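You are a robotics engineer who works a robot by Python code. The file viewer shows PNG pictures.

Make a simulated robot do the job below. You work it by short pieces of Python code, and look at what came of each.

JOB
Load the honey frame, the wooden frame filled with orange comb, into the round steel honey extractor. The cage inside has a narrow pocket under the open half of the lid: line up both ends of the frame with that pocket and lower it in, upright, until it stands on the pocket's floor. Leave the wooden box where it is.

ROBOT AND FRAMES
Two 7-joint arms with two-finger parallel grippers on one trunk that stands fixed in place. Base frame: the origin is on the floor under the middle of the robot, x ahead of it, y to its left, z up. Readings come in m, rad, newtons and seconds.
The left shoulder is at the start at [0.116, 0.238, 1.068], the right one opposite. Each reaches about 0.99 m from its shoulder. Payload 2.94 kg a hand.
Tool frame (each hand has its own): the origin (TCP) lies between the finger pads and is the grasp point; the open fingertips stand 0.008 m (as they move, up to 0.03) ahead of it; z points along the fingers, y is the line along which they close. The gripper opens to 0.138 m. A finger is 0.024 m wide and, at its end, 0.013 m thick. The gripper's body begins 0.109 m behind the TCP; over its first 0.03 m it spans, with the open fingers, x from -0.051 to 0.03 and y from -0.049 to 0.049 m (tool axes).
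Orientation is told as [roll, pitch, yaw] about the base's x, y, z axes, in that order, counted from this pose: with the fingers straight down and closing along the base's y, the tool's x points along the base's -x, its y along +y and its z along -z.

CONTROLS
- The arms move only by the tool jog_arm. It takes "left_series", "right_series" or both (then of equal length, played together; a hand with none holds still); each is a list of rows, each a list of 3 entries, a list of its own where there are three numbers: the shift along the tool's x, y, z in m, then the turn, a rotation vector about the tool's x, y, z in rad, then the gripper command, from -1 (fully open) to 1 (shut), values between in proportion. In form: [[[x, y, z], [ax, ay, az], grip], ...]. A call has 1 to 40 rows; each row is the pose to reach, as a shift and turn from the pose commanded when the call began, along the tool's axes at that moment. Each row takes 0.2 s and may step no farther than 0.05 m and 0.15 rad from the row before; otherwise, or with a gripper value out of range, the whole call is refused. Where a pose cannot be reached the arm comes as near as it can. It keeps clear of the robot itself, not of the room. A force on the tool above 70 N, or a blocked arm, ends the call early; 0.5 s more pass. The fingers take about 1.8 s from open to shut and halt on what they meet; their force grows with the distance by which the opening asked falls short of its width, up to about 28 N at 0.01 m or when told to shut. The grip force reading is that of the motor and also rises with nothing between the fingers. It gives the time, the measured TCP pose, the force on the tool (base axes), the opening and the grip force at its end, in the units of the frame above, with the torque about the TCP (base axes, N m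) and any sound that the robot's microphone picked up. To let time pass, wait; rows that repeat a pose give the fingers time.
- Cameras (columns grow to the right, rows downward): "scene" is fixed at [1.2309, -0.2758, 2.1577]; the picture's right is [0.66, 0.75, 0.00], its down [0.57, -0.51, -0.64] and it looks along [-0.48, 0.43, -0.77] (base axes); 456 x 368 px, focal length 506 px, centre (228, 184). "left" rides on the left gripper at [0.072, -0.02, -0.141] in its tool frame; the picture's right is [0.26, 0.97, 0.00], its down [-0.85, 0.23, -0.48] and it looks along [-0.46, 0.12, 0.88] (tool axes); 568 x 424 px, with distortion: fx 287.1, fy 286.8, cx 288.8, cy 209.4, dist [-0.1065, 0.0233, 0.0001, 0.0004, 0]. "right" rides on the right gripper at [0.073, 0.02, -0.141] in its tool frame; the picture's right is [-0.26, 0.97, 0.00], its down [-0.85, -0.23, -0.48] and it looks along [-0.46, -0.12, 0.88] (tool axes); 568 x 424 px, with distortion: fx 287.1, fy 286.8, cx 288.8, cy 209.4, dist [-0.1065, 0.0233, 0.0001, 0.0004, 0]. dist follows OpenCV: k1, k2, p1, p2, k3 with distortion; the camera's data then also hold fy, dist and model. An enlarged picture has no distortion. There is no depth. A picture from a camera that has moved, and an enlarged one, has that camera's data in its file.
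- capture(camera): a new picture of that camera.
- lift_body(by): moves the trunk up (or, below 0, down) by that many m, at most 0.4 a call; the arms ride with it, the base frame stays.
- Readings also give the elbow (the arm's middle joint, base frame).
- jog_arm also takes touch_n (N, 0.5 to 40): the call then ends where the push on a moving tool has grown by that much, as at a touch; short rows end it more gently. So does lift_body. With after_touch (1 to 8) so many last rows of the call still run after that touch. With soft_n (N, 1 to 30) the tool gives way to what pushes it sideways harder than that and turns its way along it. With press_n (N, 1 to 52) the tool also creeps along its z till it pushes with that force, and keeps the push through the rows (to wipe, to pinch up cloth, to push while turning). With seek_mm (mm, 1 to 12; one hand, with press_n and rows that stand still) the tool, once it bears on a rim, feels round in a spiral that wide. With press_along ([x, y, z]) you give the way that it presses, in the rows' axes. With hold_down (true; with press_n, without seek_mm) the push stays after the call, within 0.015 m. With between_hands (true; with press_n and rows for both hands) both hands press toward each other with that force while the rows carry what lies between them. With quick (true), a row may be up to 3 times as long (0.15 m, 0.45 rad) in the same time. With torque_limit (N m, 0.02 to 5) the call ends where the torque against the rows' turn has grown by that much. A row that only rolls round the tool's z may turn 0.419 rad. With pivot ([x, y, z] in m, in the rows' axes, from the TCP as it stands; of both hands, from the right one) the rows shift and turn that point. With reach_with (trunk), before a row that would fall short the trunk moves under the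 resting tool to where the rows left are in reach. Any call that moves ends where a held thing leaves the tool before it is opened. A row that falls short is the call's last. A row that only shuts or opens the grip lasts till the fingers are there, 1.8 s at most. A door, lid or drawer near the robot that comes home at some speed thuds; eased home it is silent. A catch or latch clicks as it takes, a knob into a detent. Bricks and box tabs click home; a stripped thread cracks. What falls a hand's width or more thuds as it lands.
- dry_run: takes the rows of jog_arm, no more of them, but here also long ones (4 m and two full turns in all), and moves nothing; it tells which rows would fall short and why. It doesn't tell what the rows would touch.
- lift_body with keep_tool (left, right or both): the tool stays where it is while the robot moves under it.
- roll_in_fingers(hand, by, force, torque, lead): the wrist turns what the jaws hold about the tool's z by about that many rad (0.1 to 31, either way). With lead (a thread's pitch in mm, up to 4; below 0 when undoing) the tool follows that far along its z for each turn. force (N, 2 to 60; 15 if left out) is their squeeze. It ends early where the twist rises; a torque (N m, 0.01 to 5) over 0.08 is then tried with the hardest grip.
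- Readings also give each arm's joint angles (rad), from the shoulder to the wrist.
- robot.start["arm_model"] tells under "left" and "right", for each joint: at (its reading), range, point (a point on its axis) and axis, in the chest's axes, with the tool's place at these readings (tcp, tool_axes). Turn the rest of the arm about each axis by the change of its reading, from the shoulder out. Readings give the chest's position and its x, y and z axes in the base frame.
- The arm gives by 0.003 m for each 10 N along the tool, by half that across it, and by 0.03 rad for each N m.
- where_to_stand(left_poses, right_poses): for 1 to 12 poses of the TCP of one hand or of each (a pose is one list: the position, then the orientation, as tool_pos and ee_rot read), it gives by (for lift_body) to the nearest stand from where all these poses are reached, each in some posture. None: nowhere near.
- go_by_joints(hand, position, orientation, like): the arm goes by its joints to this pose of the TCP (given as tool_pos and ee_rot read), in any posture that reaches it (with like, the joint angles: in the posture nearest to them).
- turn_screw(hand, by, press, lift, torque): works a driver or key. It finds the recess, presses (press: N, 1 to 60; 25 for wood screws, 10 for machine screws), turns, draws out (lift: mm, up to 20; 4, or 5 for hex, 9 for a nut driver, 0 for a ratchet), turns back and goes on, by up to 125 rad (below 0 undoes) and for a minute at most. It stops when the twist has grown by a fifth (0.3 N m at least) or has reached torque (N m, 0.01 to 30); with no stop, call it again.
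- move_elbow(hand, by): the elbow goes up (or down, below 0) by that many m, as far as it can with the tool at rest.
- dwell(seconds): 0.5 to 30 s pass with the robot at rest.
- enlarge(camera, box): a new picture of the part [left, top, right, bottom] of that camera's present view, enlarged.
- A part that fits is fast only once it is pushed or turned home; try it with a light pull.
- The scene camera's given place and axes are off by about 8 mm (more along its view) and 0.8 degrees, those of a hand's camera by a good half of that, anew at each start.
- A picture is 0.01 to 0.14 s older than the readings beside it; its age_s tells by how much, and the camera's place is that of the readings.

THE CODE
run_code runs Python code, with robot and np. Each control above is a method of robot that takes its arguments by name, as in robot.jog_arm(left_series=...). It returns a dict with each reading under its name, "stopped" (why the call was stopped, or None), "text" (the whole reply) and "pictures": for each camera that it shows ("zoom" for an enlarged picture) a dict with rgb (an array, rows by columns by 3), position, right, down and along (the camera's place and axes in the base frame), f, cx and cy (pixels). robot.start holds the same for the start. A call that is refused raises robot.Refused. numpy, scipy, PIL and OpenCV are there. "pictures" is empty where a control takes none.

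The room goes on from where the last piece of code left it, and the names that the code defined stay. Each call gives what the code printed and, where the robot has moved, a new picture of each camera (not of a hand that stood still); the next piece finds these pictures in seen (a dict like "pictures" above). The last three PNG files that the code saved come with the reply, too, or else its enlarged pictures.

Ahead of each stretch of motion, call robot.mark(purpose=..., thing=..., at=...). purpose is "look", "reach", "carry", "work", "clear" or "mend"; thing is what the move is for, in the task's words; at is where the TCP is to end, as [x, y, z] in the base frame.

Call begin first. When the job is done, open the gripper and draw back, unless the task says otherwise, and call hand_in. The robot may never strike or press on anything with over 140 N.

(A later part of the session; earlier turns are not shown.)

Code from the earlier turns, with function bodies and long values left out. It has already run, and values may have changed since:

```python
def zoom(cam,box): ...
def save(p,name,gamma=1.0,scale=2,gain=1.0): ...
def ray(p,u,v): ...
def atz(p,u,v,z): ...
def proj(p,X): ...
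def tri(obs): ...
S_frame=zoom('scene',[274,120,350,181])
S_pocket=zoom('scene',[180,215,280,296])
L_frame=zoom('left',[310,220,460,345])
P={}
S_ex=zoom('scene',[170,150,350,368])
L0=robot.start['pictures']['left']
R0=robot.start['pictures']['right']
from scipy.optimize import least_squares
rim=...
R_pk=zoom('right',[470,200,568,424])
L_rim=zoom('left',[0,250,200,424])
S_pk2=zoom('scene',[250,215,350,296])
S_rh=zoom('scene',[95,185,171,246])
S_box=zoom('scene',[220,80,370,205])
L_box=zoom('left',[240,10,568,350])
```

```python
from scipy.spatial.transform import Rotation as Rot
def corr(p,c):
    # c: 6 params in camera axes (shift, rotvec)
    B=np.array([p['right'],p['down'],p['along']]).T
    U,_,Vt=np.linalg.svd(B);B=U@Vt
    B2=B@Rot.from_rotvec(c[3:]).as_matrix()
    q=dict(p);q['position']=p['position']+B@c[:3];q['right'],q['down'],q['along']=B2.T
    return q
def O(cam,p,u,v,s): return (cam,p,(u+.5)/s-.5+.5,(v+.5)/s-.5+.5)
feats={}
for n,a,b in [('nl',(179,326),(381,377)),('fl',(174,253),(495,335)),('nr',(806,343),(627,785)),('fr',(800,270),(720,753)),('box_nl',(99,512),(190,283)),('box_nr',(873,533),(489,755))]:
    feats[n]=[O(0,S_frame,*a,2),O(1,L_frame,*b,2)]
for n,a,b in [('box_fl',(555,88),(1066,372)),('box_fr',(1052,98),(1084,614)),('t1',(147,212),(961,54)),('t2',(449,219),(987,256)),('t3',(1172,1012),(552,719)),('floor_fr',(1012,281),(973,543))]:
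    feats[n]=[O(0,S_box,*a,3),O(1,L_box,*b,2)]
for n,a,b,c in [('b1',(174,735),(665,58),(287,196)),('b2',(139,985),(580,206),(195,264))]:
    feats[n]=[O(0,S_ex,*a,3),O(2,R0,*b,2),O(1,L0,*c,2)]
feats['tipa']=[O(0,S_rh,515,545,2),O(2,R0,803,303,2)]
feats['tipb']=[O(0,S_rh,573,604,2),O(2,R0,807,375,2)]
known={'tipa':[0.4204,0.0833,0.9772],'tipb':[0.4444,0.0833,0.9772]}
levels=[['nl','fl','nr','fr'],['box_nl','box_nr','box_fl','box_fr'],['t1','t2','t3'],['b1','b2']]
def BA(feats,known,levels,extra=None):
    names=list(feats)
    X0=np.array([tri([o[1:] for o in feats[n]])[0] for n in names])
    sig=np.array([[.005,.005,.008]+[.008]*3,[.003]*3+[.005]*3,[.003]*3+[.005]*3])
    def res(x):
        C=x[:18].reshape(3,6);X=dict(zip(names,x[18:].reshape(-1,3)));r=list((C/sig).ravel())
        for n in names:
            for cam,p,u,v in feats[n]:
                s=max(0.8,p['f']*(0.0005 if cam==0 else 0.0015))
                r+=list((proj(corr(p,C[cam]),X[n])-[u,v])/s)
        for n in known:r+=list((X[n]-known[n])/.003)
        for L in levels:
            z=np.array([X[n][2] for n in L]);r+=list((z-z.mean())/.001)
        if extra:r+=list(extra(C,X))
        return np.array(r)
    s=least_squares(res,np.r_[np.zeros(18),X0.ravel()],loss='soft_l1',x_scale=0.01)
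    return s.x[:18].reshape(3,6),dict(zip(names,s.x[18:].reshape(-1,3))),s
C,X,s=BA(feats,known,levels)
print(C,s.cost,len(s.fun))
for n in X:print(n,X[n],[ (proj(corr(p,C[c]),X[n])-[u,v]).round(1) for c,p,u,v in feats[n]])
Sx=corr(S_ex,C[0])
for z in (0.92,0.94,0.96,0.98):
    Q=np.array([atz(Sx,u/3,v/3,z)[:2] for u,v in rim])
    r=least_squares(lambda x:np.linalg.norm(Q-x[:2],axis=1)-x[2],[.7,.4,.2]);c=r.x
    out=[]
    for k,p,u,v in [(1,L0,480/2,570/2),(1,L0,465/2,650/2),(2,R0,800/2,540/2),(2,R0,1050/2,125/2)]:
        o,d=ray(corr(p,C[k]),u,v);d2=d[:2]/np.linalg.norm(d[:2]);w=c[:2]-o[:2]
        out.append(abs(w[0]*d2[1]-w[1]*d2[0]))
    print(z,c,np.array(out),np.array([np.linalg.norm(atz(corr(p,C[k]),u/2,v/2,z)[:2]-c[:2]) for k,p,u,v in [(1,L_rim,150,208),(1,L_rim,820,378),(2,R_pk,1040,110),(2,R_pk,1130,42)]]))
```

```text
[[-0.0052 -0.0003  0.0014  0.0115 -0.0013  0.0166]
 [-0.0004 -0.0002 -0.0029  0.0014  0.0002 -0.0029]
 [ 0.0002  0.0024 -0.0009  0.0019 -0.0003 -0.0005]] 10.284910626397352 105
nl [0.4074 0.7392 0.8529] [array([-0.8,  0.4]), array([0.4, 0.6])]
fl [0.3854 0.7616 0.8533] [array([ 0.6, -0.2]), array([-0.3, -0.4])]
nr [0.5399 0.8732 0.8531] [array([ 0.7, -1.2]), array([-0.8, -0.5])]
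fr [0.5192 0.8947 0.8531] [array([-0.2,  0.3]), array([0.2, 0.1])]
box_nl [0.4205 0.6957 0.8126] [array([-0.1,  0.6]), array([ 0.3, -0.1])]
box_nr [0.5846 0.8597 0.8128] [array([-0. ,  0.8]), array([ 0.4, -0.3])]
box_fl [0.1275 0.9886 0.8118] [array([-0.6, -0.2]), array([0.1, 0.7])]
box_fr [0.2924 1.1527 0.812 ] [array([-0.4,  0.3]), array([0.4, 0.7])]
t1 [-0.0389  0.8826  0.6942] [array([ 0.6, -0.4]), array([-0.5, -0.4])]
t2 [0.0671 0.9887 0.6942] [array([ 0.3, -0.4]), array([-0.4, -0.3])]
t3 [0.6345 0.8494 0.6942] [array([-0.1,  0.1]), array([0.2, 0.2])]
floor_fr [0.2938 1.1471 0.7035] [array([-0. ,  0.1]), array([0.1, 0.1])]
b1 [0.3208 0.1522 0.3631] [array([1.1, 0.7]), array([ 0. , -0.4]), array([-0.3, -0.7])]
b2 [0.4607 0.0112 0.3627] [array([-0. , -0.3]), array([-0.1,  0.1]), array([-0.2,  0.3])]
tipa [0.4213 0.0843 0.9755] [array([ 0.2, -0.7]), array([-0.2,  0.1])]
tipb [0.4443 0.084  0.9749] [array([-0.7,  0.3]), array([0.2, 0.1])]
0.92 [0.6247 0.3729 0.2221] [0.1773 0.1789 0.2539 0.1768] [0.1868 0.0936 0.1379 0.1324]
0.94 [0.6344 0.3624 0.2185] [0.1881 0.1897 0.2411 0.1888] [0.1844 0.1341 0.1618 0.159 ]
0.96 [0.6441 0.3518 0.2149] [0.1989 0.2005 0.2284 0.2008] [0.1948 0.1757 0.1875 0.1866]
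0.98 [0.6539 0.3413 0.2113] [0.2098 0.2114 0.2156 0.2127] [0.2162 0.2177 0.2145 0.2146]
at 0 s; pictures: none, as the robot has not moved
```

```python
cE=np.array([0.6535,0.3417,0]);ea=np.array([1,1,0])/2**.5;eb=np.array([1,-1,0])/2**.5
def E(X):X=np.array(X)-cE;return np.array([X@ea,X@eb,X[2]])
for z in (0.76,0.78,0.8,0.82,0.84,0.86):
    print(z)
    print('  near',[E(atz(corr(S_pocket,C[0]),u/2,v/2,z))[:2] for u,v in [(325,95),(328,147),(289,570),(488,151),(462,665)]])
    print('  far',[E(atz(corr(S_pk2,C[0]),u/2,v/2,z))[:2] for u,v in [(280,165),(288,690),(446,122),(471,618)]])
    print('  R',[E(atz(corr(R_pk,C[2]),u/2,v/2,z))[:2] for u,v in [(998,435),(1134,347),(960,268),(1070,188),(940,378),(890,352)]])
for z in (0.98,1.0):print([E(atz(Sx,u/3,v/3,z)) for u,v in [(605,724),(730,735),(728,120),(643,99),(716,100),(627,745),(712,745)]])
print([E(atz(Sx,631/3,50/3,z)) for z in (1.05,1.1,1.15)])
```

```text
0.76
  near [array([-0.1421, -0.1634]), array([-0.1394, -0.1397]), array([-0.1413,  0.0388]), array([-0.08  , -0.1404]), array([-0.0799,  0.073 ])]
  far [array([ 0.0781, -0.1406]), array([0.0768, 0.0757]), array([ 0.14  , -0.1626]), array([0.1399, 0.0455])]
  R [array([0.2756, 0.1347]), array([0.2758, 0.0551]), array([0.1461, 0.066 ]), array([0.147 , 0.0074]), array([0.2067, 0.1217]), array([0.1662, 0.1224])]
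0.78
  near [array([-0.1405, -0.149 ]), array([-0.1379, -0.1256]), array([-0.1398,  0.0503]), array([-0.0794, -0.1263]), array([-0.0792,  0.084 ])]
  far [array([ 0.0765, -0.1265]), array([0.0753, 0.0867]), array([ 0.1375, -0.1481]), array([0.1374, 0.0569])]
  R [array([0.2378, 0.1279]), array([0.238 , 0.0526]), array([0.1152, 0.0629]), array([0.1161, 0.0075]), array([0.1726, 0.1156]), array([0.1342, 0.1162])]
0.8
  near [array([-0.139 , -0.1345]), array([-0.1364, -0.1116]), array([-0.1382,  0.0619]), array([-0.0787, -0.1122]), array([-0.0785,  0.095 ])]
  far [array([ 0.0749, -0.1124]), array([0.0737, 0.0977]), array([ 0.135 , -0.1337]), array([0.1349, 0.0684])]
  R [array([0.1999, 0.1211]), array([0.2001, 0.0501]), array([0.0844, 0.0599]), array([0.0852, 0.0076]), array([0.1385, 0.1095]), array([0.1023, 0.1101])]
0.82
  near [array([-0.1374, -0.1201]), array([-0.1349, -0.0975]), array([-0.1367,  0.0734]), array([-0.078 , -0.0981]), array([-0.0779,  0.1061])]
  far [array([ 0.0733, -0.0983]), array([0.0721, 0.1087]), array([ 0.1325, -0.1193]), array([0.1324, 0.0798])]
  R [array([0.1621, 0.1143]), array([0.1623, 0.0476]), array([0.0536, 0.0568]), array([0.0543, 0.0077]), array([0.1044, 0.1034]), array([0.0704, 0.104 ])]
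0.84
  near [array([-0.1359, -0.1057]), array([-0.1333, -0.0834]), array([-0.1351,  0.0849]), array([-0.0774, -0.084 ]), array([-0.0772,  0.1171])]
  far [array([ 0.0717, -0.0842]), array([0.0705, 0.1197]), array([ 0.13  , -0.1049]), array([0.1299, 0.0913])]
  R [array([0.1243, 0.1075]), array([0.1244, 0.0451]), array([0.0227, 0.0537]), array([0.0234, 0.0078]), array([0.0703, 0.0973]), array([0.0385, 0.0979])]
0.86
  near [array([-0.1343, -0.0912]), array([-0.1318, -0.0693]), array([-0.1336,  0.0965]), array([-0.0767, -0.0699]), array([-0.0766,  0.1282])]
  far [array([ 0.0701, -0.0701]), array([0.0689, 0.1307]), array([ 0.1276, -0.0905]), array([0.1274, 0.1027])]
  R [array([0.0864, 0.1007]), array([0.0866, 0.0427]), array([-0.0081,  0.0506]), array([-0.0074,  0.0079]), array([0.0362, 0.0912]), array([0.0066, 0.0917])]
[array([-0.0365,  0.2067,  0.98  ]), array([0.0272, 0.2102, 0.98  ]), array([ 0.0274, -0.2095,  0.98  ]), array([-0.0251, -0.2249,  0.98  ]), array([ 0.0201, -0.2259,  0.98  ]), array([-0.025 ,  0.2181,  0.98  ]), array([0.0181, 0.2162, 0.98  ])]
[array([-0.0364,  0.2176,  1.    ]), array([0.0262, 0.221 , 1.    ]), array([ 0.0264, -0.1916,  1.    ]), array([-0.0253, -0.2068,  1.    ]), array([ 0.0191, -0.2077,  1.    ]), array([-0.0251,  0.2287,  1.    ]), array([0.0172, 0.2269, 1.    ])]
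[array([-0.0335, -0.2003,  1.05  ]), array([-0.0335, -0.1531,  1.1   ]), array([-0.0335, -0.1059,  1.15  ])]
at 0 s; pictures: none, as the robot has not moved
```

```python
for z in (0.70,0.71,0.72,0.73):print(E(atz(corr(S_pocket,C[0]),340/2,280/2,z)),E(atz(corr(S_pocket,C[0]),560/2,284/2,z)))
S_lh=zoom('scene',[150,0,270,150]);save(S_lh,'a.png',0.6,3)
save(zoom('scene',[0,150,180,340]),'b.png',0.6,3)
R00=np.diag([-1.,1,-1])
def Rof(rpy):return Rot.from_euler('xyz',rpy).as_matrix()@R00
cur={'p':np.array(robot.start['left_tool_pos']),'R':Rof(robot.start['left_ee_rot'])}
def rows(poses,base=None):
    b=base or cur
    return [[list(map(float,b['R'].T@(np.array(p)-b['p']))),list(map(float,Rot.from_matrix(b['R'].T@R).as_rotvec())),float(g)] for p,R,g in poses]
fc=np.mean([X[n] for n in ('nl','fl','nr','fr')],0);print(fc)
d=np.radians
Rg=Rof([0,0,d(45)]);Rp=Rof([0,0,d(-45)])
pc=np.array([0.5773,0.2655,0])
way=[([fc[0],fc[1],0.95],Rg,0),([fc[0],fc[1],0.845],Rg,0),([fc[0],fc[1],1.05],Rg,0),([0.42,0.6,1.17],Rof([0,0,0]),0),([0.45,0.39,1.17],Rp,0),([pc[0],pc[1],1.17],Rp,0),([pc[0],pc[1],0.86],Rp,0)]
r=robot.dry_run(left_series=rows(way));print(r)
print(robot.where_to_stand(left_poses=[[fc[0],fc[1],0.845,0,0,d(45)],[pc[0],pc[1],1.17,0,0,d(-45)],[pc[0],pc[1],0.86,0,0,d(-45)]]))
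```

```text
[-0.1354 -0.121   0.7   ] [-0.0523 -0.1226  0.7   ]
[-0.1347 -0.1143  0.71  ] [-0.0521 -0.116   0.71  ]
[-0.134  -0.1077  0.72  ] [-0.052  -0.1094  0.72  ]
[-0.1333 -0.1011  0.73  ] [-0.0519 -0.1027  0.73  ]
[0.463  0.8172 0.8531]
{'stopped': None, 'text': 'left hand would fall short: row 7 (row 7: the arm would meet the other arm; short by 0.148 m and 0.0 rad; another posture of the arm reaches the last pose; with reach_with the robot looks for a place from which the rows are in reach)', 'left hand would fall short': 'row 7 (row 7: the arm would meet the other arm; short by 0.148 m and 0.0 rad; another posture of the arm reaches the last pose; with reach_with the robot looks for a place from which the rows are in reach)', 'pictures': {}}
{'stopped': None, 'text': 'by: 0.0', 'by': 0.0, 'pictures': {}}
at 0 s; pictures: scene, a.png, b.png
```

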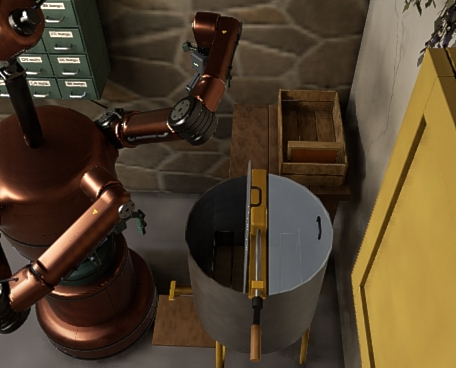

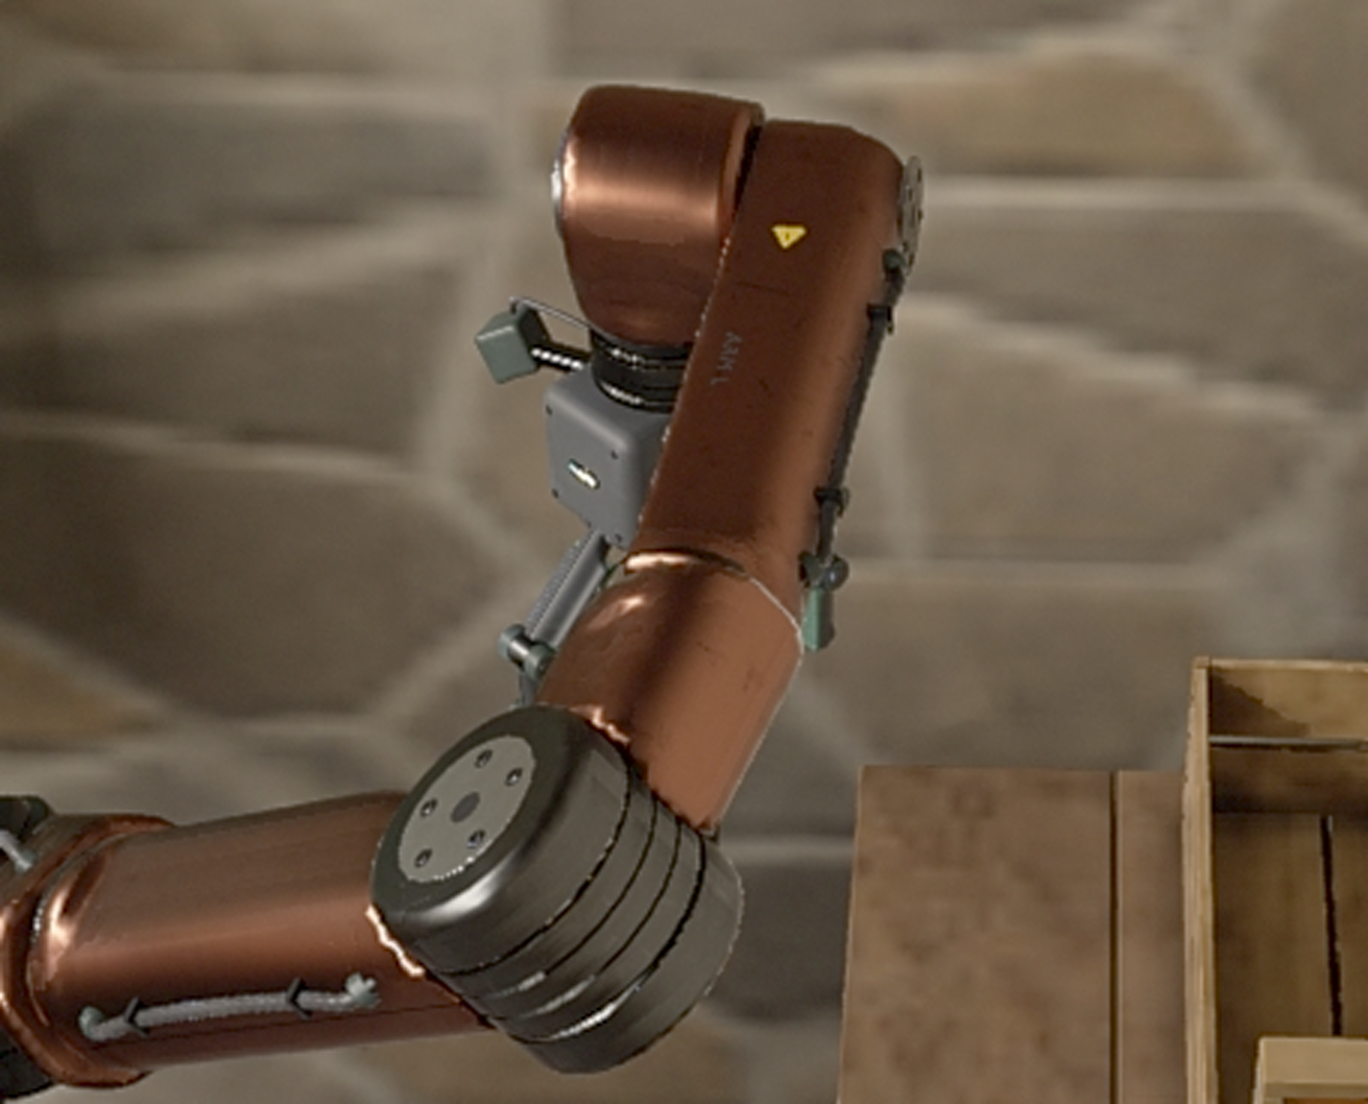

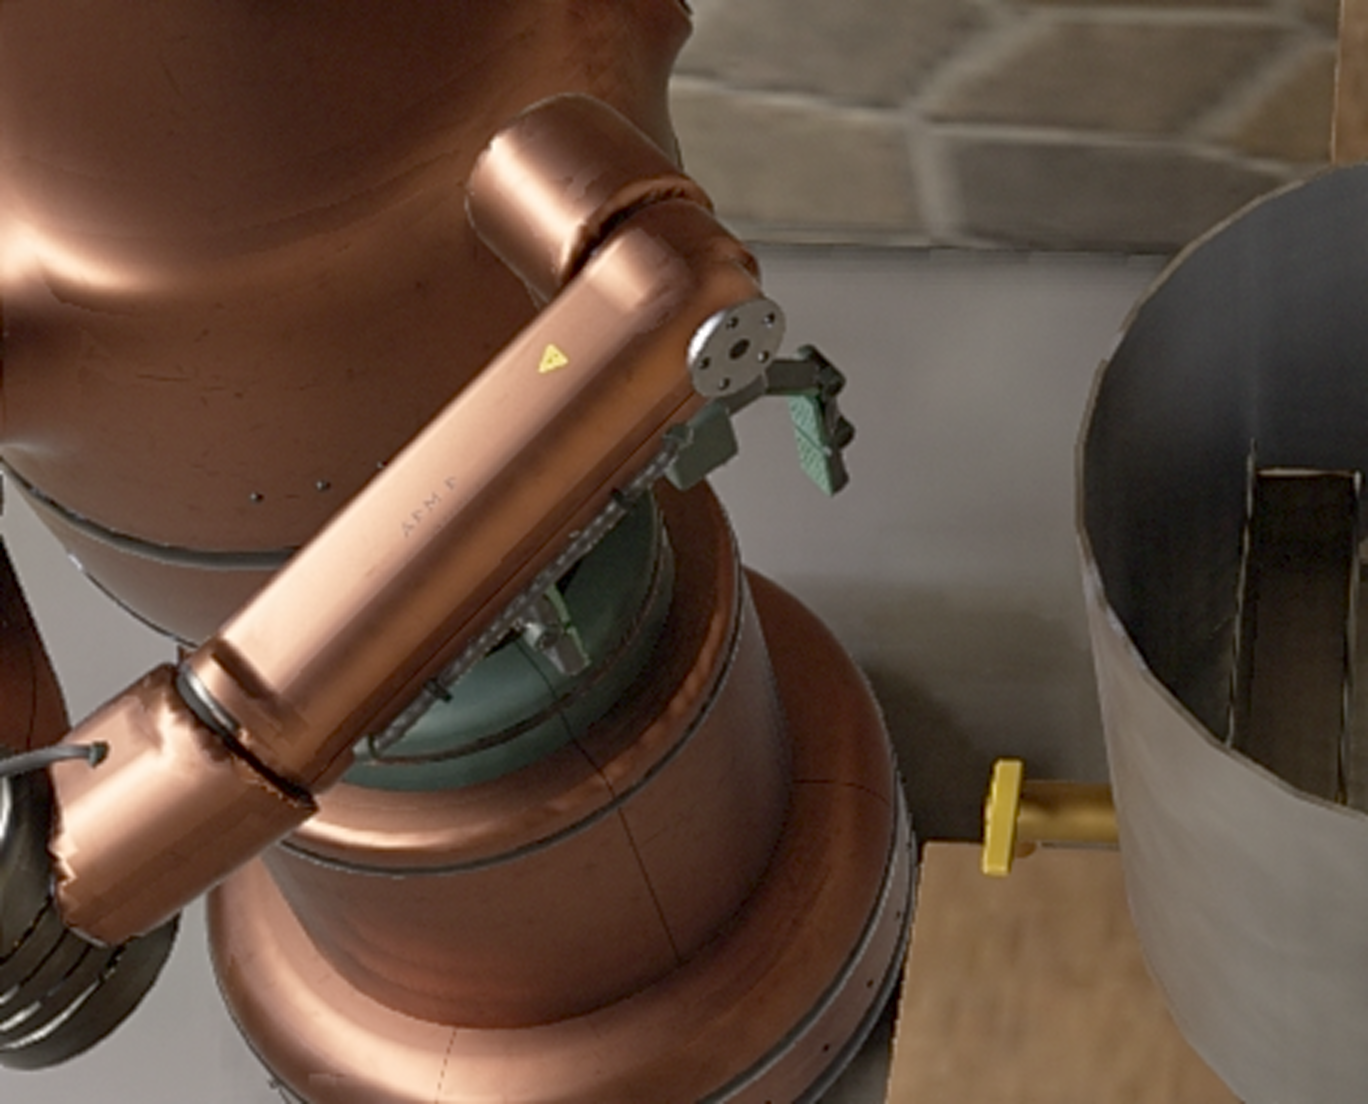

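```python
AM=robot.start['arm_model']['left']
chP=np.array(robot.start['chest position']);chA=np.array(robot.start['chest axes']).T
def fk(q,chP=chP,chA=chA):
    R=np.eye(3);t=np.zeros(3);pts=[];axs=[]
    for i in range(7):
        p=np.array(AM['point'][i]);a=np.array(AM['axis'][i]);a/=np.linalg.norm(a)
        pts.append(chP+chA@(R@p+t));axs.append(chA@R@a)
        Ri=Rot.from_rotvec(a*(q[i]-AM['at'][i])).as_matrix()
        t=R@(p-Ri@p)+t;R=R@Ri
    return chP+chA@(R@np.array(AM['tcp'])+t),chA@R@np.array(AM['tool_axes']).T,np.array(pts),np.array(axs)
q0=np.array(AM['at']);print(fk(q0)[:3])
lo,hi=np.array(AM['range']).T
def ik(p,R,q3,qi):
    def f(q):
        P_,R_,_,_=fk(q);return np.r_[(P_-p)*3,Rot.from_matrix(R.T@R_).as_rotvec(),(q[2]-q3)*.3]
    s=least_squares(f,np.clip(qi,lo+.02,hi-.02),bounds=(lo+.01,hi-.01));return s.x,np.linalg.norm(s.fun)
for nm,p,R in [('pre',[fc[0],fc[1],0.95],Rg),('grasp',[fc[0],fc[1],0.858],Rg),('lift',[fc[0],fc[1],1.02],Rg),('mid',[0.44,0.5,1.17],Rof([0,0,d(-25)])),('over',[pc[0],pc[1],1.17],Rp),('in',[pc[0],pc[1],0.875],Rp)]:
    print(nm)
    for q3 in (1.2,0.6,0,-0.4,-0.8,-1.2):
        q,e=ik(np.array(p),R,q3,np.array([2.2,.8,q3,1.3,-1.6,-1.6,0]))
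        _,_,pts,axs=fk(q)
        print('  ',q.round(2),round(e,3),'elbow',pts[3].round(3),'head',np.degrees(np.arctan2(-axs[4][1],-axs[4][0])).round(0))
```

```text
(array([0.1939, 0.5554, 1.0751]), array([[-1.    ,  0.0001, -0.0002],
       [ 0.0002,  1.    ,  0.0002],
       [ 0.0002,  0.0002, -1.    ]]), array([[0.0926, 0.1743, 1.0379],
       [0.116 , 0.2377, 1.0679],
       [0.2123, 0.2494, 1.1245],
       [0.4274, 0.3049, 1.2673],
       [0.3845, 0.4063, 1.3008],
       [0.1939, 0.5554, 1.3321],
       [0.1939, 0.5554, 1.2771]]))
pre
   [ 1.53  1.03  1.22  0.64 -0.95 -2.   -0.43] 0.007 elbow [0.388 0.502 1.081] head 69.0
   [ 1.49  1.23  0.64  0.33 -0.25 -2.   -0.19] 0.081 elbow [0.343 0.538 1.109] head 56.0
   [ 1.46  1.33  0.02  0.3   0.43 -2.   -0.08] 0.098 elbow [0.33  0.546 1.115] head 50.0
   [ 1.69  1.33 -0.4   0.04  0.64 -1.86 -0.14] 0.09 elbow [0.344 0.525 1.156] head 53.0
   [ 1.7   1.33 -0.8   0.04  1.04 -1.85 -0.13] 0.091 elbow [0.349 0.523 1.149] head 53.0
   [ 1.71  1.34 -1.2   0.04  1.43 -1.85 -0.13] 0.091 elbow [0.353 0.522 1.141] head 52.0
grasp
   [ 1.27  0.93  1.2   0.8  -0.71 -2.   -0.42] 0.0 elbow [0.387 0.498 0.994] head 69.0
   [ 1.14  1.13  0.68  0.56  0.   -2.   -0.14] 0.098 elbow [0.339 0.544 1.012] head 53.0
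   [ 0.38  1.62  0.    1.14  1.55 -1.73  0.46] 0.0 elbow [0.17  0.616 1.06 ] head 19.0
   [ 0.53  1.77 -0.4   1.15  1.79 -1.57  0.44] 0.0 elbow [0.17 0.61 1.11] head 20.0
   [ 0.83  1.82 -0.8   1.16  1.88 -1.5   0.42] 0.0 elbow [0.173 0.606 1.13 ] head 21.0
   [ 1.17  1.84 -1.2   1.16  1.92 -1.46  0.41] 0.0 elbow [0.177 0.603 1.141] head 21.0
lift
   [ 1.76  1.13  1.2   0.44 -1.1  -1.99 -0.36] 0.0 elbow [0.366 0.509 1.149] head 66.0
   [ 1.76  1.28  0.61  0.2  -0.45 -2.   -0.2 ] 0.04 elbow [0.332 0.529 1.17 ] head 56.0
   [ 1.86  1.33  0.    0.04  0.09 -1.93 -0.15] 0.044 elbow [0.327 0.521 1.197] head 54.0
   [ 1.87  1.34 -0.4   0.04  0.49 -1.93 -0.14] 0.045 elbow [0.335 0.516 1.195] head 53.0
   [ 1.87  1.34 -0.8   0.04  0.89 -1.92 -0.13] 0.046 elbow [0.342 0.513 1.189] head 53.0
   [ 1.89  1.35 -1.2   0.04  1.28 -1.92 -0.13] 0.047 elbow [0.346 0.513 1.182] head 52.0
mid
   [ 2.31  0.29  1.46  1.46 -2.06 -2.   -1.89] 0.083 elbow [0.436 0.187 1.259] head 83.0
   [ 2.25  0.27  1.38  1.52 -2.02 -2.   -1.95] 0.25 elbow [0.446 0.184 1.24 ] head 87.0
   [ 2.2   0.25  1.31  1.56 -1.98 -2.   -1.99] 0.418 elbow [0.454 0.182 1.223] head 90.0
   [ 2.17  0.24  1.26  1.59 -1.97 -2.   -2.02] 0.531 elbow [0.458 0.181 1.213] head 92.0
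   [-0.4   2.56 -0.45  0.54 -2.85 -2.   -1.13] 0.68 elbow [0.252 0.475 1.289] head 49.0
   [ 2.62  1.84 -0.63  2.5  -2.85 -2.    1.37] 1.216 elbow [0.133 0.582 1.219] head -102.0
over
   [ 2.47 -0.16  1.73  1.35 -1.93 -2.   -1.57] 0.182 elbow [0.375 0.025 1.238] head 45.0
   [ 2.39 -0.21  1.6   1.42 -1.87 -2.   -1.62] 0.34 elbow [0.384 0.016 1.212] head 48.0
   [ 2.31 -0.24  1.48  1.47 -1.81 -2.   -1.66] 0.5 elbow [0.392 0.01  1.185] head 50.0
   [ 2.07 -0.01  0.96  2.23 -2.21 -2.    2.99] 1.159 elbow [0.454 0.097 1.152] head 123.0
   [ 2.58  0.7  -2.56  0.62 -2.85 -2.   -0.41] 0.939 elbow [0.38  0.277 1.334] head -7.0
   [ 2.58  0.7  -2.56  0.62 -2.85 -2.   -0.41] 0.878 elbow [0.38  0.277 1.334] head -7.0
in
   [ 1.77 -0.39  1.39  1.69 -1.41 -2.   -1.67] 0.08 elbow [0.413 0.015 0.998] head 50.0
   [ 1.68 -0.39  1.27  1.68 -1.35 -2.   -1.64] 0.23 elbow [0.412 0.022 0.973] head 48.0
   [ 1.57 -0.39  1.12  1.68 -1.27 -2.   -1.58] 0.388 elbow [0.408 0.031 0.94 ] head 45.0
   [ 1.9  -0.04  1.46  2.5  -1.71 -2.    2.99] 1.107 elbow [0.472 0.113 1.077] head 122.0
   [ 1.35  1.21 -0.8   1.8  -1.57  1.82 -2.99] 0.099 elbow [0.369 0.522 1.049] head -50.0
   [ 1.58  1.31 -1.16  1.81 -1.46  1.63 -2.99] 0.107 elbow [0.359 0.525 1.11 ] head -50.0
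at 0 s; pictures: none, as the robot has not moved
```

```python
keys=[('pre',[fc[0],fc[1],0.95],Rg),('grasp',[fc[0],fc[1],0.858],Rg),('lift',[fc[0],fc[1],1.02],Rg),('mid',[0.44,0.5,1.17],Rof([0,0,d(-25)])),('over',[pc[0],pc[1],1.17],Rp),('in',[pc[0],pc[1],0.875],Rp)]
for nm,p,R in keys:
    print(nm)
    for q3 in (-1.0,-1.4,-1.8,-2.2,1.4,1.8,2.2):
        q,e=ik(np.array(p),R,q3,np.array([2.,1.3,q3,1.4,1.8,-1.6,0.2]) if q3<0 else np.array([2.,.4,q3,1.4,-1.8,-1.6,-1.2]))
        _,_,pts,axs=fk(q)
        print('  ',q.round(2),round(e,3),'elbow',pts[3].round(3),'head',np.degrees(np.arctan2(-axs[4][1],-axs[4][0])).round(0),'j6',axs[5].round(2))
```

```text
pre
   [ 1.25  1.83 -1.    1.06  1.8  -1.72  0.4 ] 0.0 elbow [0.184 0.599 1.148] head 22.0 j6 [ 0.38 -0.93  0.  ]
   [ 1.6   1.84 -1.4   1.07  1.84 -1.68  0.39] 0.0 elbow [0.184 0.596 1.16 ] head 23.0 j6 [ 0.39 -0.92  0.  ]
   [ 1.95  1.84 -1.8   1.06  1.87 -1.65  0.38] 0.0 elbow [0.185 0.593 1.17 ] head 23.0 j6 [ 0.4  -0.92  0.  ]
   [ 2.29  1.81 -2.2   1.05  1.92 -1.61  0.36] 0.0 elbow [0.188 0.588 1.182] head 24.0 j6 [ 0.41 -0.91  0.  ]
   [ 1.63  1.02  1.4   0.63 -1.21 -1.92 -0.46] 0.0 elbow [0.393 0.494 1.1  ] head 72.0 j6 [ 0.95 -0.32  0.  ]
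   [ 1.84  1.03  1.8   0.62 -1.74 -1.74 -0.48] 0.0 elbow [0.393 0.483 1.145] head 72.0 j6 [ 0.95 -0.3   0.  ]
   [ 2.05  1.08  2.2   0.65 -2.28 -1.56 -0.42] 0.0 elbow [0.377 0.48  1.191] head 69.0 j6 [ 0.93 -0.36  0.  ]
grasp
   [ 1.    1.84 -1.    1.16  1.91 -1.48  0.42] 0.0 elbow [0.175 0.604 1.136] head 21.0 j6 [ 0.36 -0.93  0.  ]
   [ 1.35  1.85 -1.4   1.17  1.94 -1.45  0.41] 0.0 elbow [0.178 0.601 1.146] head 22.0 j6 [ 0.37 -0.93  0.  ]
   [ 1.72  1.84 -1.8   1.16  1.96 -1.42  0.39] 0.0 elbow [0.182 0.598 1.155] head 23.0 j6 [ 0.38 -0.92  0.  ]
   [ 2.06  1.82 -2.2   1.14  2.01 -1.38  0.37] 0.0 elbow [0.187 0.594 1.166] head 24.0 j6 [ 0.4  -0.92  0.  ]
   [ 1.4   0.92  1.4   0.76 -1.   -1.89 -0.48] 0.0 elbow [0.401 0.487 1.022] head 73.0 j6 [ 0.96 -0.3   0.  ]
   [ 1.63  0.94  1.8   0.73 -1.54 -1.68 -0.54] 0.0 elbow [0.411 0.476 1.079] head 76.0 j6 [ 0.97 -0.25  0.  ]
   [ 1.86  1.01  2.2   0.75 -2.07 -1.46 -0.5 ] 0.0 elbow [0.401 0.476 1.138] head 73.0 j6 [ 0.96 -0.28  0.  ]
lift
   [ 1.5   1.75 -1.    0.91  1.63 -1.92  0.34] 0.0 elbow [0.212 0.591 1.156] head 25.0 j6 [ 0.43 -0.9   0.  ]
   [ 1.8   1.77 -1.4   0.91  1.72 -1.87  0.34] 0.0 elbow [0.208 0.587 1.171] head 26.0 j6 [ 0.43 -0.9   0.  ]
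   [ 2.11  1.77 -1.8   0.91  1.79 -1.82  0.33] 0.0 elbow [0.207 0.583 1.186] head 26.0 j6 [ 0.44 -0.9   0.  ]
   [ 2.4   1.74 -2.2   0.89  1.89 -1.76  0.3 ] 0.0 elbow [0.208 0.576 1.203] head 28.0 j6 [ 0.46 -0.89  0.  ]
   [ 1.83  1.13  1.4   0.42 -1.36 -1.93 -0.38] 0.0 elbow [0.366 0.505 1.161] head 67.0 j6 [ 0.92 -0.4   0.  ]
   [ 1.98  1.13  1.8   0.43 -1.86 -1.82 -0.37] 0.0 elbow [0.362 0.498 1.184] head 66.0 j6 [ 0.92 -0.4   0.  ]
   [ 2.14  1.15  2.2   0.48 -2.37 -1.7  -0.33] 0.0 elbow [0.352 0.493 1.211] head 64.0 j6 [ 0.9  -0.44  0.  ]
mid
   [ 1.87  1.97 -0.93  1.93  2.15 -2.    0.15] 0.179 elbow [0.126 0.594 1.186] head -35.0 j6 [-0.55 -0.83 -0.03]
   [ 2.33  1.92 -1.4   1.91  2.11 -2.    0.17] 0.187 elbow [0.145 0.593 1.188] head -36.0 j6 [-0.57 -0.82 -0.03]
   [ 2.86  1.82 -1.98  1.82  2.11 -2.    0.15] 0.171 elbow [0.162 0.579 1.219] head -34.0 j6 [-0.56 -0.83 -0.02]
   [ 2.96  1.77 -2.12  1.76  2.12 -2.    0.12] 0.15 elbow [0.166 0.571 1.235] head -32.0 j6 [-0.52 -0.85 -0.  ]
   [ 2.33  0.29  1.49  1.44 -2.08 -2.   -1.86] 0.028 elbow [0.432 0.189 1.266] head 82.0 j6 [ 0.99 -0.14  0.  ]
   [ 2.58  0.29  1.8   1.45 -2.31 -1.79 -1.69] 0.0 elbow [0.376 0.17  1.333] head 72.0 j6 [ 0.95 -0.31  0.  ]
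   [ 2.9   0.39  2.2   1.51 -2.66 -1.55 -1.39] 0.0 elbow [0.282 0.188 1.406] head 55.0 j6 [ 0.82 -0.58  0.  ]
over
   [ 2.19  1.3  -1.16  1.68  2.14 -2.    0.25] 0.066 elbow [0.336 0.482 1.249] head -59.0 j6 [-0.86 -0.51 -0.01]
   [ 2.35  1.29 -1.4   1.62  2.2  -1.96  0.17] 0.0 elbow [0.323 0.47  1.279] head -55.0 j6 [-0.82 -0.57  0.  ]
   [ 2.62  1.26 -1.8   1.6   2.31 -1.81  0.06] 0.0 elbow [0.291 0.453 1.323] head -48.0 j6 [-0.75 -0.67  0.  ]
   [ 2.87  1.16 -2.2   1.57  2.46 -1.67 -0.1 ] 0.0 elbow [0.259 0.417 1.369] head -39.0 j6 [-0.64 -0.77  0.  ]
   [ 2.49 -0.14  1.77  1.33 -1.95 -2.   -1.54] 0.129 elbow [0.372 0.028 1.247] head 44.0 j6 [ 0.69 -0.73  0.01]
   [ 2.54 -0.1   1.87  1.28 -2.01 -2.   -1.49] 0.026 elbow [0.365 0.037 1.266] head 41.0 j6 [ 0.65 -0.76  0.  ]
   [ 2.72 -0.03  2.2   1.28 -2.22 -1.84 -1.38] 0.0 elbow [0.328 0.048 1.316] head 34.0 j6 [ 0.56 -0.83  0.  ]
in
   [ 1.49  1.34 -1.    2.12  1.75 -1.66  0.35] 0.0 elbow [0.346 0.538 1.097] head -65.0 j6 [-0.91 -0.42  0.  ]
   [ 1.8   1.4  -1.4   2.12  1.82 -1.47  0.32] 0.0 elbow [0.336 0.53  1.159] head -63.0 j6 [-0.89 -0.45  0.  ]
   [ 2.12  1.38 -1.8   2.12  1.9  -1.3   0.27] 0.0 elbow [0.329 0.511 1.214] head -60.0 j6 [-0.87 -0.49  0.  ]
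   [ 2.43  1.28 -2.2   2.1   2.02 -1.11  0.19] 0.0 elbow [0.323 0.474 1.275] head -56.0 j6 [-0.83 -0.56  0.  ]
   [ 1.8  -0.39  1.42  1.69 -1.43 -2.   -1.67] 0.052 elbow [0.413 0.013 1.005] head 51.0 j6 [ 0.77 -0.63  0.  ]
   [ 2.1  -0.39  1.85  1.7  -1.63 -1.73 -1.68] 0.038 elbow [ 0.398 -0.011  1.086] head 51.0 j6 [ 0.78 -0.62  0.  ]
   [ 2.34 -0.34  2.2   1.73 -1.79 -1.49 -1.64] 0.0 elbow [ 0.378 -0.018  1.154] head 49.0 j6 [ 0.76 -0.65  0.  ]
at 0 s; pictures: none, as the robot has not moved
```

```python
curR={'p':np.array(robot.start['right_tool_pos']),'R':Rof(robot.start['right_ee_rot'])}
way=[([fc[0],fc[1],0.95],Rg,0),([fc[0],fc[1],0.855],Rg,0),([fc[0],fc[1],1.01],Rg,0),([0.40,0.6,1.15],Rof([0,0,0]),0),([0.45,0.38,1.17],Rp,0),([pc[0],pc[1],1.17],Rp,0),([pc[0],pc[1],1.0],Rp,0),([pc[0],pc[1],0.86],Rp,0),([pc[0],pc[1],1.1],Rp,0)]
for dv in ([0,-.1,0],[0,-.15,0],[0,-.2,0],[0,-.25,0],[0,-.3,0],[0.05,-.2,0]):
    rr=rows([(curR['p']+dv,curR['R'],-1)]*len(way),curR)
    print(dv,robot.dry_run(left_series=rows(way),right_series=rr)['text'])
Rc=corr(R0,C[2])
print('table leg foot',atz(Rc,275,188,0),atz(Rc,372,238,0))
```

```text
[0, -0.1, 0] every row is in reach
[0, -0.15, 0] every row is in reach
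[0, -0.2, 0] every row is in reach
[0, -0.25, 0] every row is in reach
[0, -0.3, 0] every row is in reach
[0.05, -0.2, 0] every row is in reach
table leg foot [ 0.8293 -0.154   0.    ] [1.1987 0.2182 0.    ]
at 0 s; pictures: scene
```

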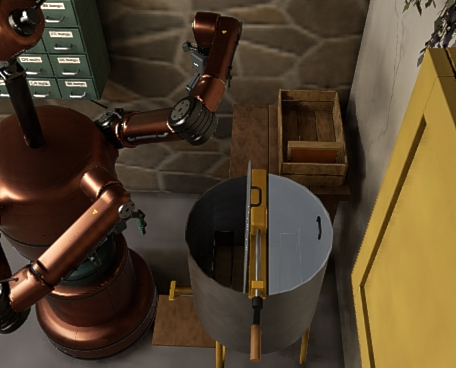

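```python
th=np.linspace(0,np.pi,60)
lid=np.array([cE+ea*-0.036+eb*r_*np.cos(t)+[0,0,max(0.98,0.96+r_*np.sin(t))] for t in th for r_ in np.linspace(0.02,0.215,20)])
rimP=np.array([cE+[0.215*np.cos(t),0.215*np.sin(t),0.98] for t in np.linspace(0,2*np.pi,150)]+[cE+ea*a+eb*-0.226+[0,0,1.0] for a in (-.025,0,.02)])
OB=np.vstack([lid,rimP])
def dist(p):return np.linalg.norm(OB-p,axis=1).min()
p0=fk(q0)[0]
for zt in (0.95,):
  for q3,flip in ((-0.6,0),(-1.0,0),(-1.4,0),(-1.8,0),(-1.0,1),(-1.4,1)):
    pt=np.array([fc[0],fc[1],zt])
    q,e=ik(pt,Rg,q3,np.array([2.,1.3,q3,1.4,1.8,-1.6,0.2]) if not flip else np.array([2.,1.3,q3,1.4,-1.3,1.6,-2.8]))
    print('target',q.round(2),e)
    for s_ in np.linspace(0,1,9):
        P_,R_,pts,axs=fk(q0+(q-q0)*s_)
        u=(pt-p0)/np.linalg.norm(pt-p0);w=P_-p0;t_=np.clip(w@u,0,np.linalg.norm(pt-p0))
        print('  ',P_.round(2),'off',np.linalg.norm(w-u*t_).round(2),'z',R_[:,2].round(2),'elbow',pts[3].round(2),dist(pts[3]).round(3))
```

```text
target [ 0.93  1.79 -0.6   1.05  1.73 -1.77  0.41] 6.51169498007645e-11
   [0.19 0.56 1.08] off 0.0 z [-0.  0. -1.] elbow [0.43 0.3  1.27] 0.192
   [0.2  0.68 1.14] off 0.12 z [ 0.11  0.48 -0.87] elbow [0.43 0.37 1.23] 0.147
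   [0.22 0.77 1.26] off 0.27 z [ 0.16  0.82 -0.55] elbow [0.42 0.42 1.19] 0.126
   [0.3  0.8  1.39] off 0.39 z [ 0.28  0.93 -0.23] elbow [0.4  0.47 1.15] 0.133
   [0.43 0.8  1.43] off 0.45 z [ 0.47  0.87 -0.15] elbow [0.36 0.52 1.13] 0.162
   [0.56 0.79 1.37] off 0.42 z [ 0.59  0.73 -0.34] elbow [0.32 0.55 1.11] 0.204
   [0.61 0.8  1.22] off 0.31 z [ 0.5   0.55 -0.66] elbow [0.27 0.58 1.11] 0.247
   [0.57 0.81 1.06] off 0.15 z [ 0.24  0.31 -0.92] elbow [0.23 0.6  1.11] 0.295
   [0.46 0.82 0.95] off 0.0 z [-0. -0. -1.] elbow [0.18 0.6  1.13] 0.342
target [ 1.25  1.83 -1.    1.06  1.8  -1.72  0.4 ] 2.56976572114803e-14
   [0.19 0.56 1.08] off 0.0 z [-0.  0. -1.] elbow [0.43 0.3  1.27] 0.192
   [0.2  0.68 1.16] off 0.14 z [ 0.13  0.53 -0.84] elbow [0.43 0.36 1.24] 0.16
   [0.21 0.76 1.31] off 0.31 z [ 0.16  0.87 -0.46] elbow [0.41 0.42 1.21] 0.148
   [0.29 0.77 1.46] off 0.44 z [ 0.29  0.95 -0.09] elbow [0.39 0.46 1.19] 0.155
   [0.43 0.74 1.51] off 0.51 z [0.5  0.86 0.  ] elbow [0.36 0.51 1.17] 0.178
   [0.58 0.73 1.44] off 0.49 z [ 0.64  0.73 -0.23] elbow [0.32 0.54 1.15] 0.212
   [0.64 0.76 1.26] off 0.36 z [ 0.54  0.58 -0.61] elbow [0.28 0.57 1.14] 0.255
   [0.59 0.8  1.08] off 0.18 z [ 0.25  0.34 -0.91] elbow [0.23 0.59 1.14] 0.299
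   [0.46 0.82 0.95] off 0.0 z [-0. -0. -1.] elbow [0.18 0.6  1.15] 0.348
target [ 1.6   1.84 -1.4   1.07  1.84 -1.68  0.39] 5.757424044301126e-13
   [0.19 0.56 1.08] off 0.0 z [-0.  0. -1.] elbow [0.43 0.3  1.27] 0.192
   [0.19 0.68 1.18] off 0.16 z [ 0.15  0.56 -0.81] elbow [0.42 0.36 1.25] 0.175
   [0.19 0.74 1.36] off 0.34 z [ 0.17  0.91 -0.37] elbow [0.4  0.41 1.24] 0.172
   [0.26 0.72 1.53] off 0.49 z [0.28 0.96 0.04] elbow [0.38 0.45 1.22] 0.181
   [0.42 0.68 1.59] off 0.57 z [0.51 0.85 0.14] elbow [0.36 0.49 1.21] 0.2
   [0.58 0.68 1.5 ] off 0.55 z [ 0.66  0.74 -0.13] elbow [0.32 0.53 1.19] 0.227
   [0.65 0.73 1.31] off 0.42 z [ 0.56  0.61 -0.56] elbow [0.28 0.56 1.18] 0.262
   [0.6  0.79 1.1 ] off 0.21 z [ 0.25  0.37 -0.89] elbow [0.24 0.58 1.17] 0.305
   [0.46 0.82 0.95] off 0.0 z [-0. -0. -1.] elbow [0.18 0.6  1.16] 0.351
target [ 1.95  1.84 -1.8   1.06  1.87 -1.65  0.38] 8.27252019883377e-14
   [0.19 0.56 1.08] off 0.0 z [-0.  0. -1.] elbow [0.43 0.3  1.27] 0.192
   [0.18 0.68 1.2 ] off 0.17 z [ 0.16  0.6  -0.78] elbow [0.41 0.35 1.27] 0.191
   [0.17 0.72 1.4 ] off 0.37 z [ 0.17  0.94 -0.28] elbow [0.39 0.4  1.27] 0.199
   [0.23 0.68 1.59] off 0.53 z [0.26 0.95 0.16] elbow [0.37 0.44 1.26] 0.211
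   [0.4  0.62 1.65] off 0.62 z [0.5  0.82 0.26] elbow [0.34 0.48 1.25] 0.228
   [0.57 0.63 1.56] off 0.6 z [ 0.67  0.74 -0.02] elbow [0.32 0.51 1.23] 0.25
   [0.66 0.7  1.36] off 0.46 z [ 0.57  0.65 -0.5 ] elbow [0.28 0.54 1.21] 0.277
   [0.6  0.78 1.13] off 0.23 z [ 0.25  0.41 -0.87] elbow [0.24 0.57 1.19] 0.312
   [0.46 0.82 0.95] off 0.0 z [-0. -0. -1.] elbow [0.19 0.59 1.17] 0.354
target [ 1.14  1.86 -0.99  0.81 -1.34  1.68 -2.99] 0.0835658330950701
   [0.19 0.56 1.08] off 0.0 z [-0.  0. -1.] elbow [0.43 0.3  1.27] 0.192
   [0.06 0.68 1.22] off 0.23 z [-0.45  0.53 -0.72] elbow [0.43 0.37 1.24] 0.156
   [0.   0.67 1.46] off 0.45 z [-0.77  0.63 -0.01] elbow [0.41 0.42 1.21] 0.142
   [0.11 0.57 1.69] off 0.62 z [-0.6   0.34  0.72] elbow [0.39 0.47 1.18] 0.15
   [0.38 0.46 1.76] off 0.71 z [ 0.05 -0.03  1.  ] elbow [0.36 0.51 1.16] 0.177
   [0.66 0.46 1.61] off 0.71 z [ 0.75 -0.17  0.64] elbow [0.32 0.55 1.14] 0.216
   [0.79 0.56 1.34] off 0.56 z [ 0.99 -0.04 -0.11] elbow [0.27 0.58 1.13] 0.259
   [0.7  0.71 1.08] off 0.29 z [ 0.64  0.11 -0.76] elbow [0.22 0.59 1.13] 0.307
   [0.46 0.8  0.95] off 0.01 z [ 0.01  0.04 -1.  ] elbow [0.17 0.6  1.15] 0.358
target [ 1.49  1.87 -1.39  0.83 -1.3   1.65 -2.99] 0.08607999265465247
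   [0.19 0.56 1.08] off 0.0 z [-0.  0. -1.] elbow [0.43 0.3  1.27] 0.192
   [0.05 0.67 1.23] off 0.24 z [-0.42  0.55 -0.72] elbow [0.42 0.36 1.25] 0.171
   [-0.02  0.64  1.49] off 0.47 z [-0.78  0.63 -0.01] elbow [0.4  0.41 1.23] 0.167
   [0.08 0.5  1.72] off 0.66 z [-0.64  0.27  0.72] elbow [0.38 0.46 1.21] 0.176
   [0.35 0.38 1.79] off 0.75 z [ 0.01 -0.14  0.99] elbow [0.35 0.5  1.2 ] 0.197
   [0.65 0.38 1.65] off 0.75 z [ 0.73 -0.26  0.63] elbow [0.32 0.53 1.18] 0.228
   [0.79 0.52 1.37] off 0.6 z [ 0.99 -0.06 -0.1 ] elbow [0.28 0.56 1.17] 0.267
   [0.7  0.69 1.1 ] off 0.31 z [ 0.64  0.13 -0.75] elbow [0.23 0.59 1.16] 0.313
   [0.46 0.8  0.95] off 0.01 z [ 0.01  0.04 -1.  ] elbow [0.17 0.6  1.16] 0.362
at 0 s; pictures: none, as the robot has not moved
```

```python
from scipy.interpolate import CubicSpline
def bez(pts,t):
    pts=[np.array(p,float) for p in pts]
    while len(pts)>1:pts=[a*(1-t)+b*t for a,b in zip(pts,pts[1:])]
    return pts[0]
def follow(q,poses,chP=chP,chA=chA,show=2):
    for i,(p,R,g) in enumerate(poses):
        qq=q.copy()
        def f(x):
            P_,R_,_,_=fk(x,chP,chA);return np.r_[(P_-p)*3,Rot.from_matrix(R.T@R_).as_rotvec(),(x-qq)*.01]
        q=least_squares(f,np.clip(q,lo+.03,hi-.03),bounds=(lo+.02,hi-.02)).x
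        P_,R_,pts,axs=fk(q,chP,chA)
        if i%show==show-1:print(np.round(p,3),q.round(2),'elbow',pts[3].round(3),dist(pts[3]).round(3),'upper',min(dist(pts[1]*(1-s)+pts[3]*s) for s in (.5,.75)).round(3),'fore',min(dist(pts[4]*(1-s)+pts[5]*s) for s in (0,.5,1)).round(3))
    return q
ease=lambda s:s*s*(3-2*s)
N=16
pre=np.array([fc[0],fc[1],0.94])
reach=[(bez([cur['p'],[0.36,0.72,1.07],[fc[0],fc[1],1.03],pre],ease((i+1)/N)),Rof([0,0,d(45.2)*ease((i+1)/N)]),-1+1.0*min(1,(i+1)/10)) for i in range(N)]
q=follow(q0,reach)
q=follow(q,[(pre+[0,0,-0.02*k],Rg,0) for k in range(1,5)],show=1)
```

```text
[0.215 0.577 1.073] [ 2.23  0.62  1.38  1.86 -2.16 -1.73 -2.11] elbow [0.431 0.313 1.259] 0.182 upper 0.23 fore 0.214
[0.267 0.628 1.069] [ 2.18  0.66  1.46  1.66 -2.07 -1.77 -1.85] elbow [0.434 0.335 1.242] 0.162 upper 0.216 fore 0.193
[0.332 0.691 1.059] [ 2.13  0.75  1.54  1.37 -1.97 -1.8  -1.51] elbow [0.43  0.37  1.226] 0.146 upper 0.203 fore 0.178
[0.391 0.748 1.039] [ 2.07  0.86  1.63  1.06 -1.89 -1.8  -1.15] elbow [0.418 0.413 1.208] 0.14 upper 0.195 fore 0.176
[0.433 0.789 1.011] [ 1.99  0.97  1.72  0.79 -1.84 -1.78 -0.83] elbow [0.401 0.453 1.186] 0.142 upper 0.192 fore 0.178
[0.456 0.81  0.979] [ 1.91  1.03  1.78  0.64 -1.8  -1.76 -0.61] elbow [0.391 0.476 1.164] 0.143 upper 0.19 fore 0.176
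[0.462 0.817 0.951] [ 1.85  1.03  1.82  0.62 -1.78 -1.73 -0.51] elbow [0.392 0.482 1.148] 0.135 upper 0.184 fore 0.169
[0.463 0.817 0.94 ] [ 1.84  1.02  1.84  0.63 -1.77 -1.71 -0.48] elbow [0.395 0.481 1.142] 0.13 upper 0.181 fore 0.164
[0.463 0.817 0.92 ] [ 1.8   1.    1.86  0.67 -1.76 -1.68 -0.5 ] elbow [0.4   0.479 1.132] 0.12 upper 0.175 fore 0.155
[0.463 0.817 0.9  ] [ 1.77  0.99  1.88  0.69 -1.74 -1.66 -0.51] elbow [0.404 0.477 1.121] 0.111 upper 0.17 fore 0.148
[0.463 0.817 0.88 ] [ 1.74  0.97  1.91  0.71 -1.73 -1.63 -0.53] elbow [0.407 0.475 1.111] 0.103 upper 0.162 fore 0.141
[0.463 0.817 0.86 ] [ 1.71  0.96  1.93  0.73 -1.71 -1.61 -0.53] elbow [0.41  0.474 1.1  ] 0.096 upper 0.155 fore 0.129
at 0 s; pictures: none, as the robot has not moved
```

```python
def steps(poses,b=None):
    b=b or cur;p=b['p'];R=b['R'];m=[0,0]
    for P_,R_,g in poses:
        m=[max(m[0],np.linalg.norm(np.array(P_)-p)),max(m[1],Rot.from_matrix(R.T@R_).magnitude())];p=np.array(P_);R=R_
    return m
def go(poses,right=None,**k):
    kw=dict(left_series=rows(poses))
    if right:kw['right_series']=rows(right,curR)
    r=robot.jog_arm(**kw,**k)
    if r['stopped']:
        cur['p']=np.array(r['left_tool_pos']);cur['R']=Rof(r['left_ee_rot'])
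    else:
        cur['p']=np.array(poses[-1][0],float);cur['R']=poses[-1][1]
        if right:curR['p']=np.array(right[-1][0],float);curR['R']=right[-1][1]
    print(r['text']);return r
reach=[(p,R,-1+0.9*min(1,(i+1)/10)) for i,(p,R,g) in enumerate(reach)]
print(steps(reach),robot.dry_run(left_series=rows(reach))['text'])
robot.mark(purpose='reach',thing='honey frame',at=[float(fc[0]),float(fc[1]),0.857])
r=go(reach)
```

```text
[np.float64(0.045746906259096776), 0.07357312743319065] every row is in reach
t: 4.5
left_tool_pos: [0.4616, 0.8158, 0.9412]
left_ee_rot: [0.004, -0.002, 0.787]
left_wrist_force: [-1.0, -1.2, 0.9]
left_wrist_torque: [0.02, -0.05, 0.01]
left_finger_gap: 0.0762
left_finger_force: 0.1
left_joint angles: [1.848, 1.019, 1.843, 0.644, -1.789, -1.707, -0.487]
left_elbow: [0.3961, 0.4811, 1.1472]
right_tool_pos: [0.4326, 0.0144, 0.9849]
right_ee_rot: [0.0, 0.002, 0.002]
right_wrist_force: [0.4, -0.1, 0.1]
right_wrist_torque: [0.03, 0.01, -0.02]
right_finger_gap: 0.138
right_finger_force: 0.0
right_joint angles: [1.848, 0.661, -0.949, 1.817, -1.316, 1.88, -1.525]
right_elbow: [0.4831, -0.308, 1.13]
left joints allow a turn about the tool's z of: [2.443, -3.491]
trunk travel left (down, up): [-0.212, 0.522]
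chest position: [0.0744, 0.0011, 1.0416]
chest axes: [[0.9789, -0.0001, -0.2041], [0.0, 1.0, -0.0004], [0.2041, 0.0004, 0.9789]]
at 5 s; pictures: scene, left
```

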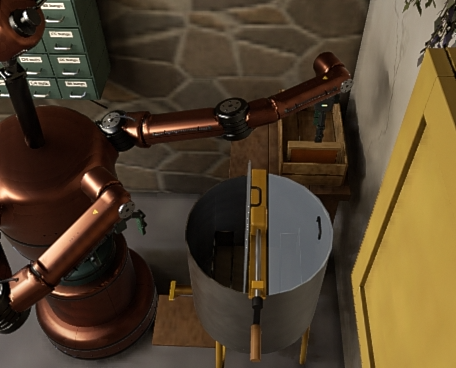

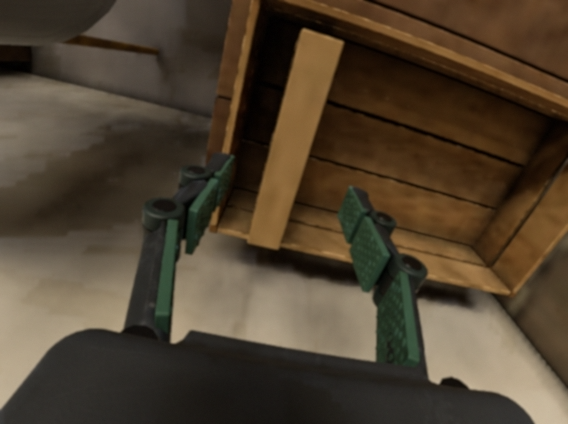

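```python
L1=seen['left'];r1=r
L1z=zoom('left',[190,10,410,270])
S1=zoom('scene',[282,95,358,156]);S1e=zoom('scene',[195,85,295,185])
save(L1z,'a.png',0.7);save(S1,'b.png',0.6);save(S1e,'c.png',0.6)
for n in ('nl','fl','nr','fr','box_nr'):print(n,proj(corr(L1z,C[1]),X[n])*2)
```

```text
nl [569.064   88.8038]
fl [700.7502 132.9471]
nr [405.2343 757.9868]
fr [494.5317 779.0714]
box_nr [296.9093 717.5779]
at 5 s; pictures: a.png, b.png, c.png
```

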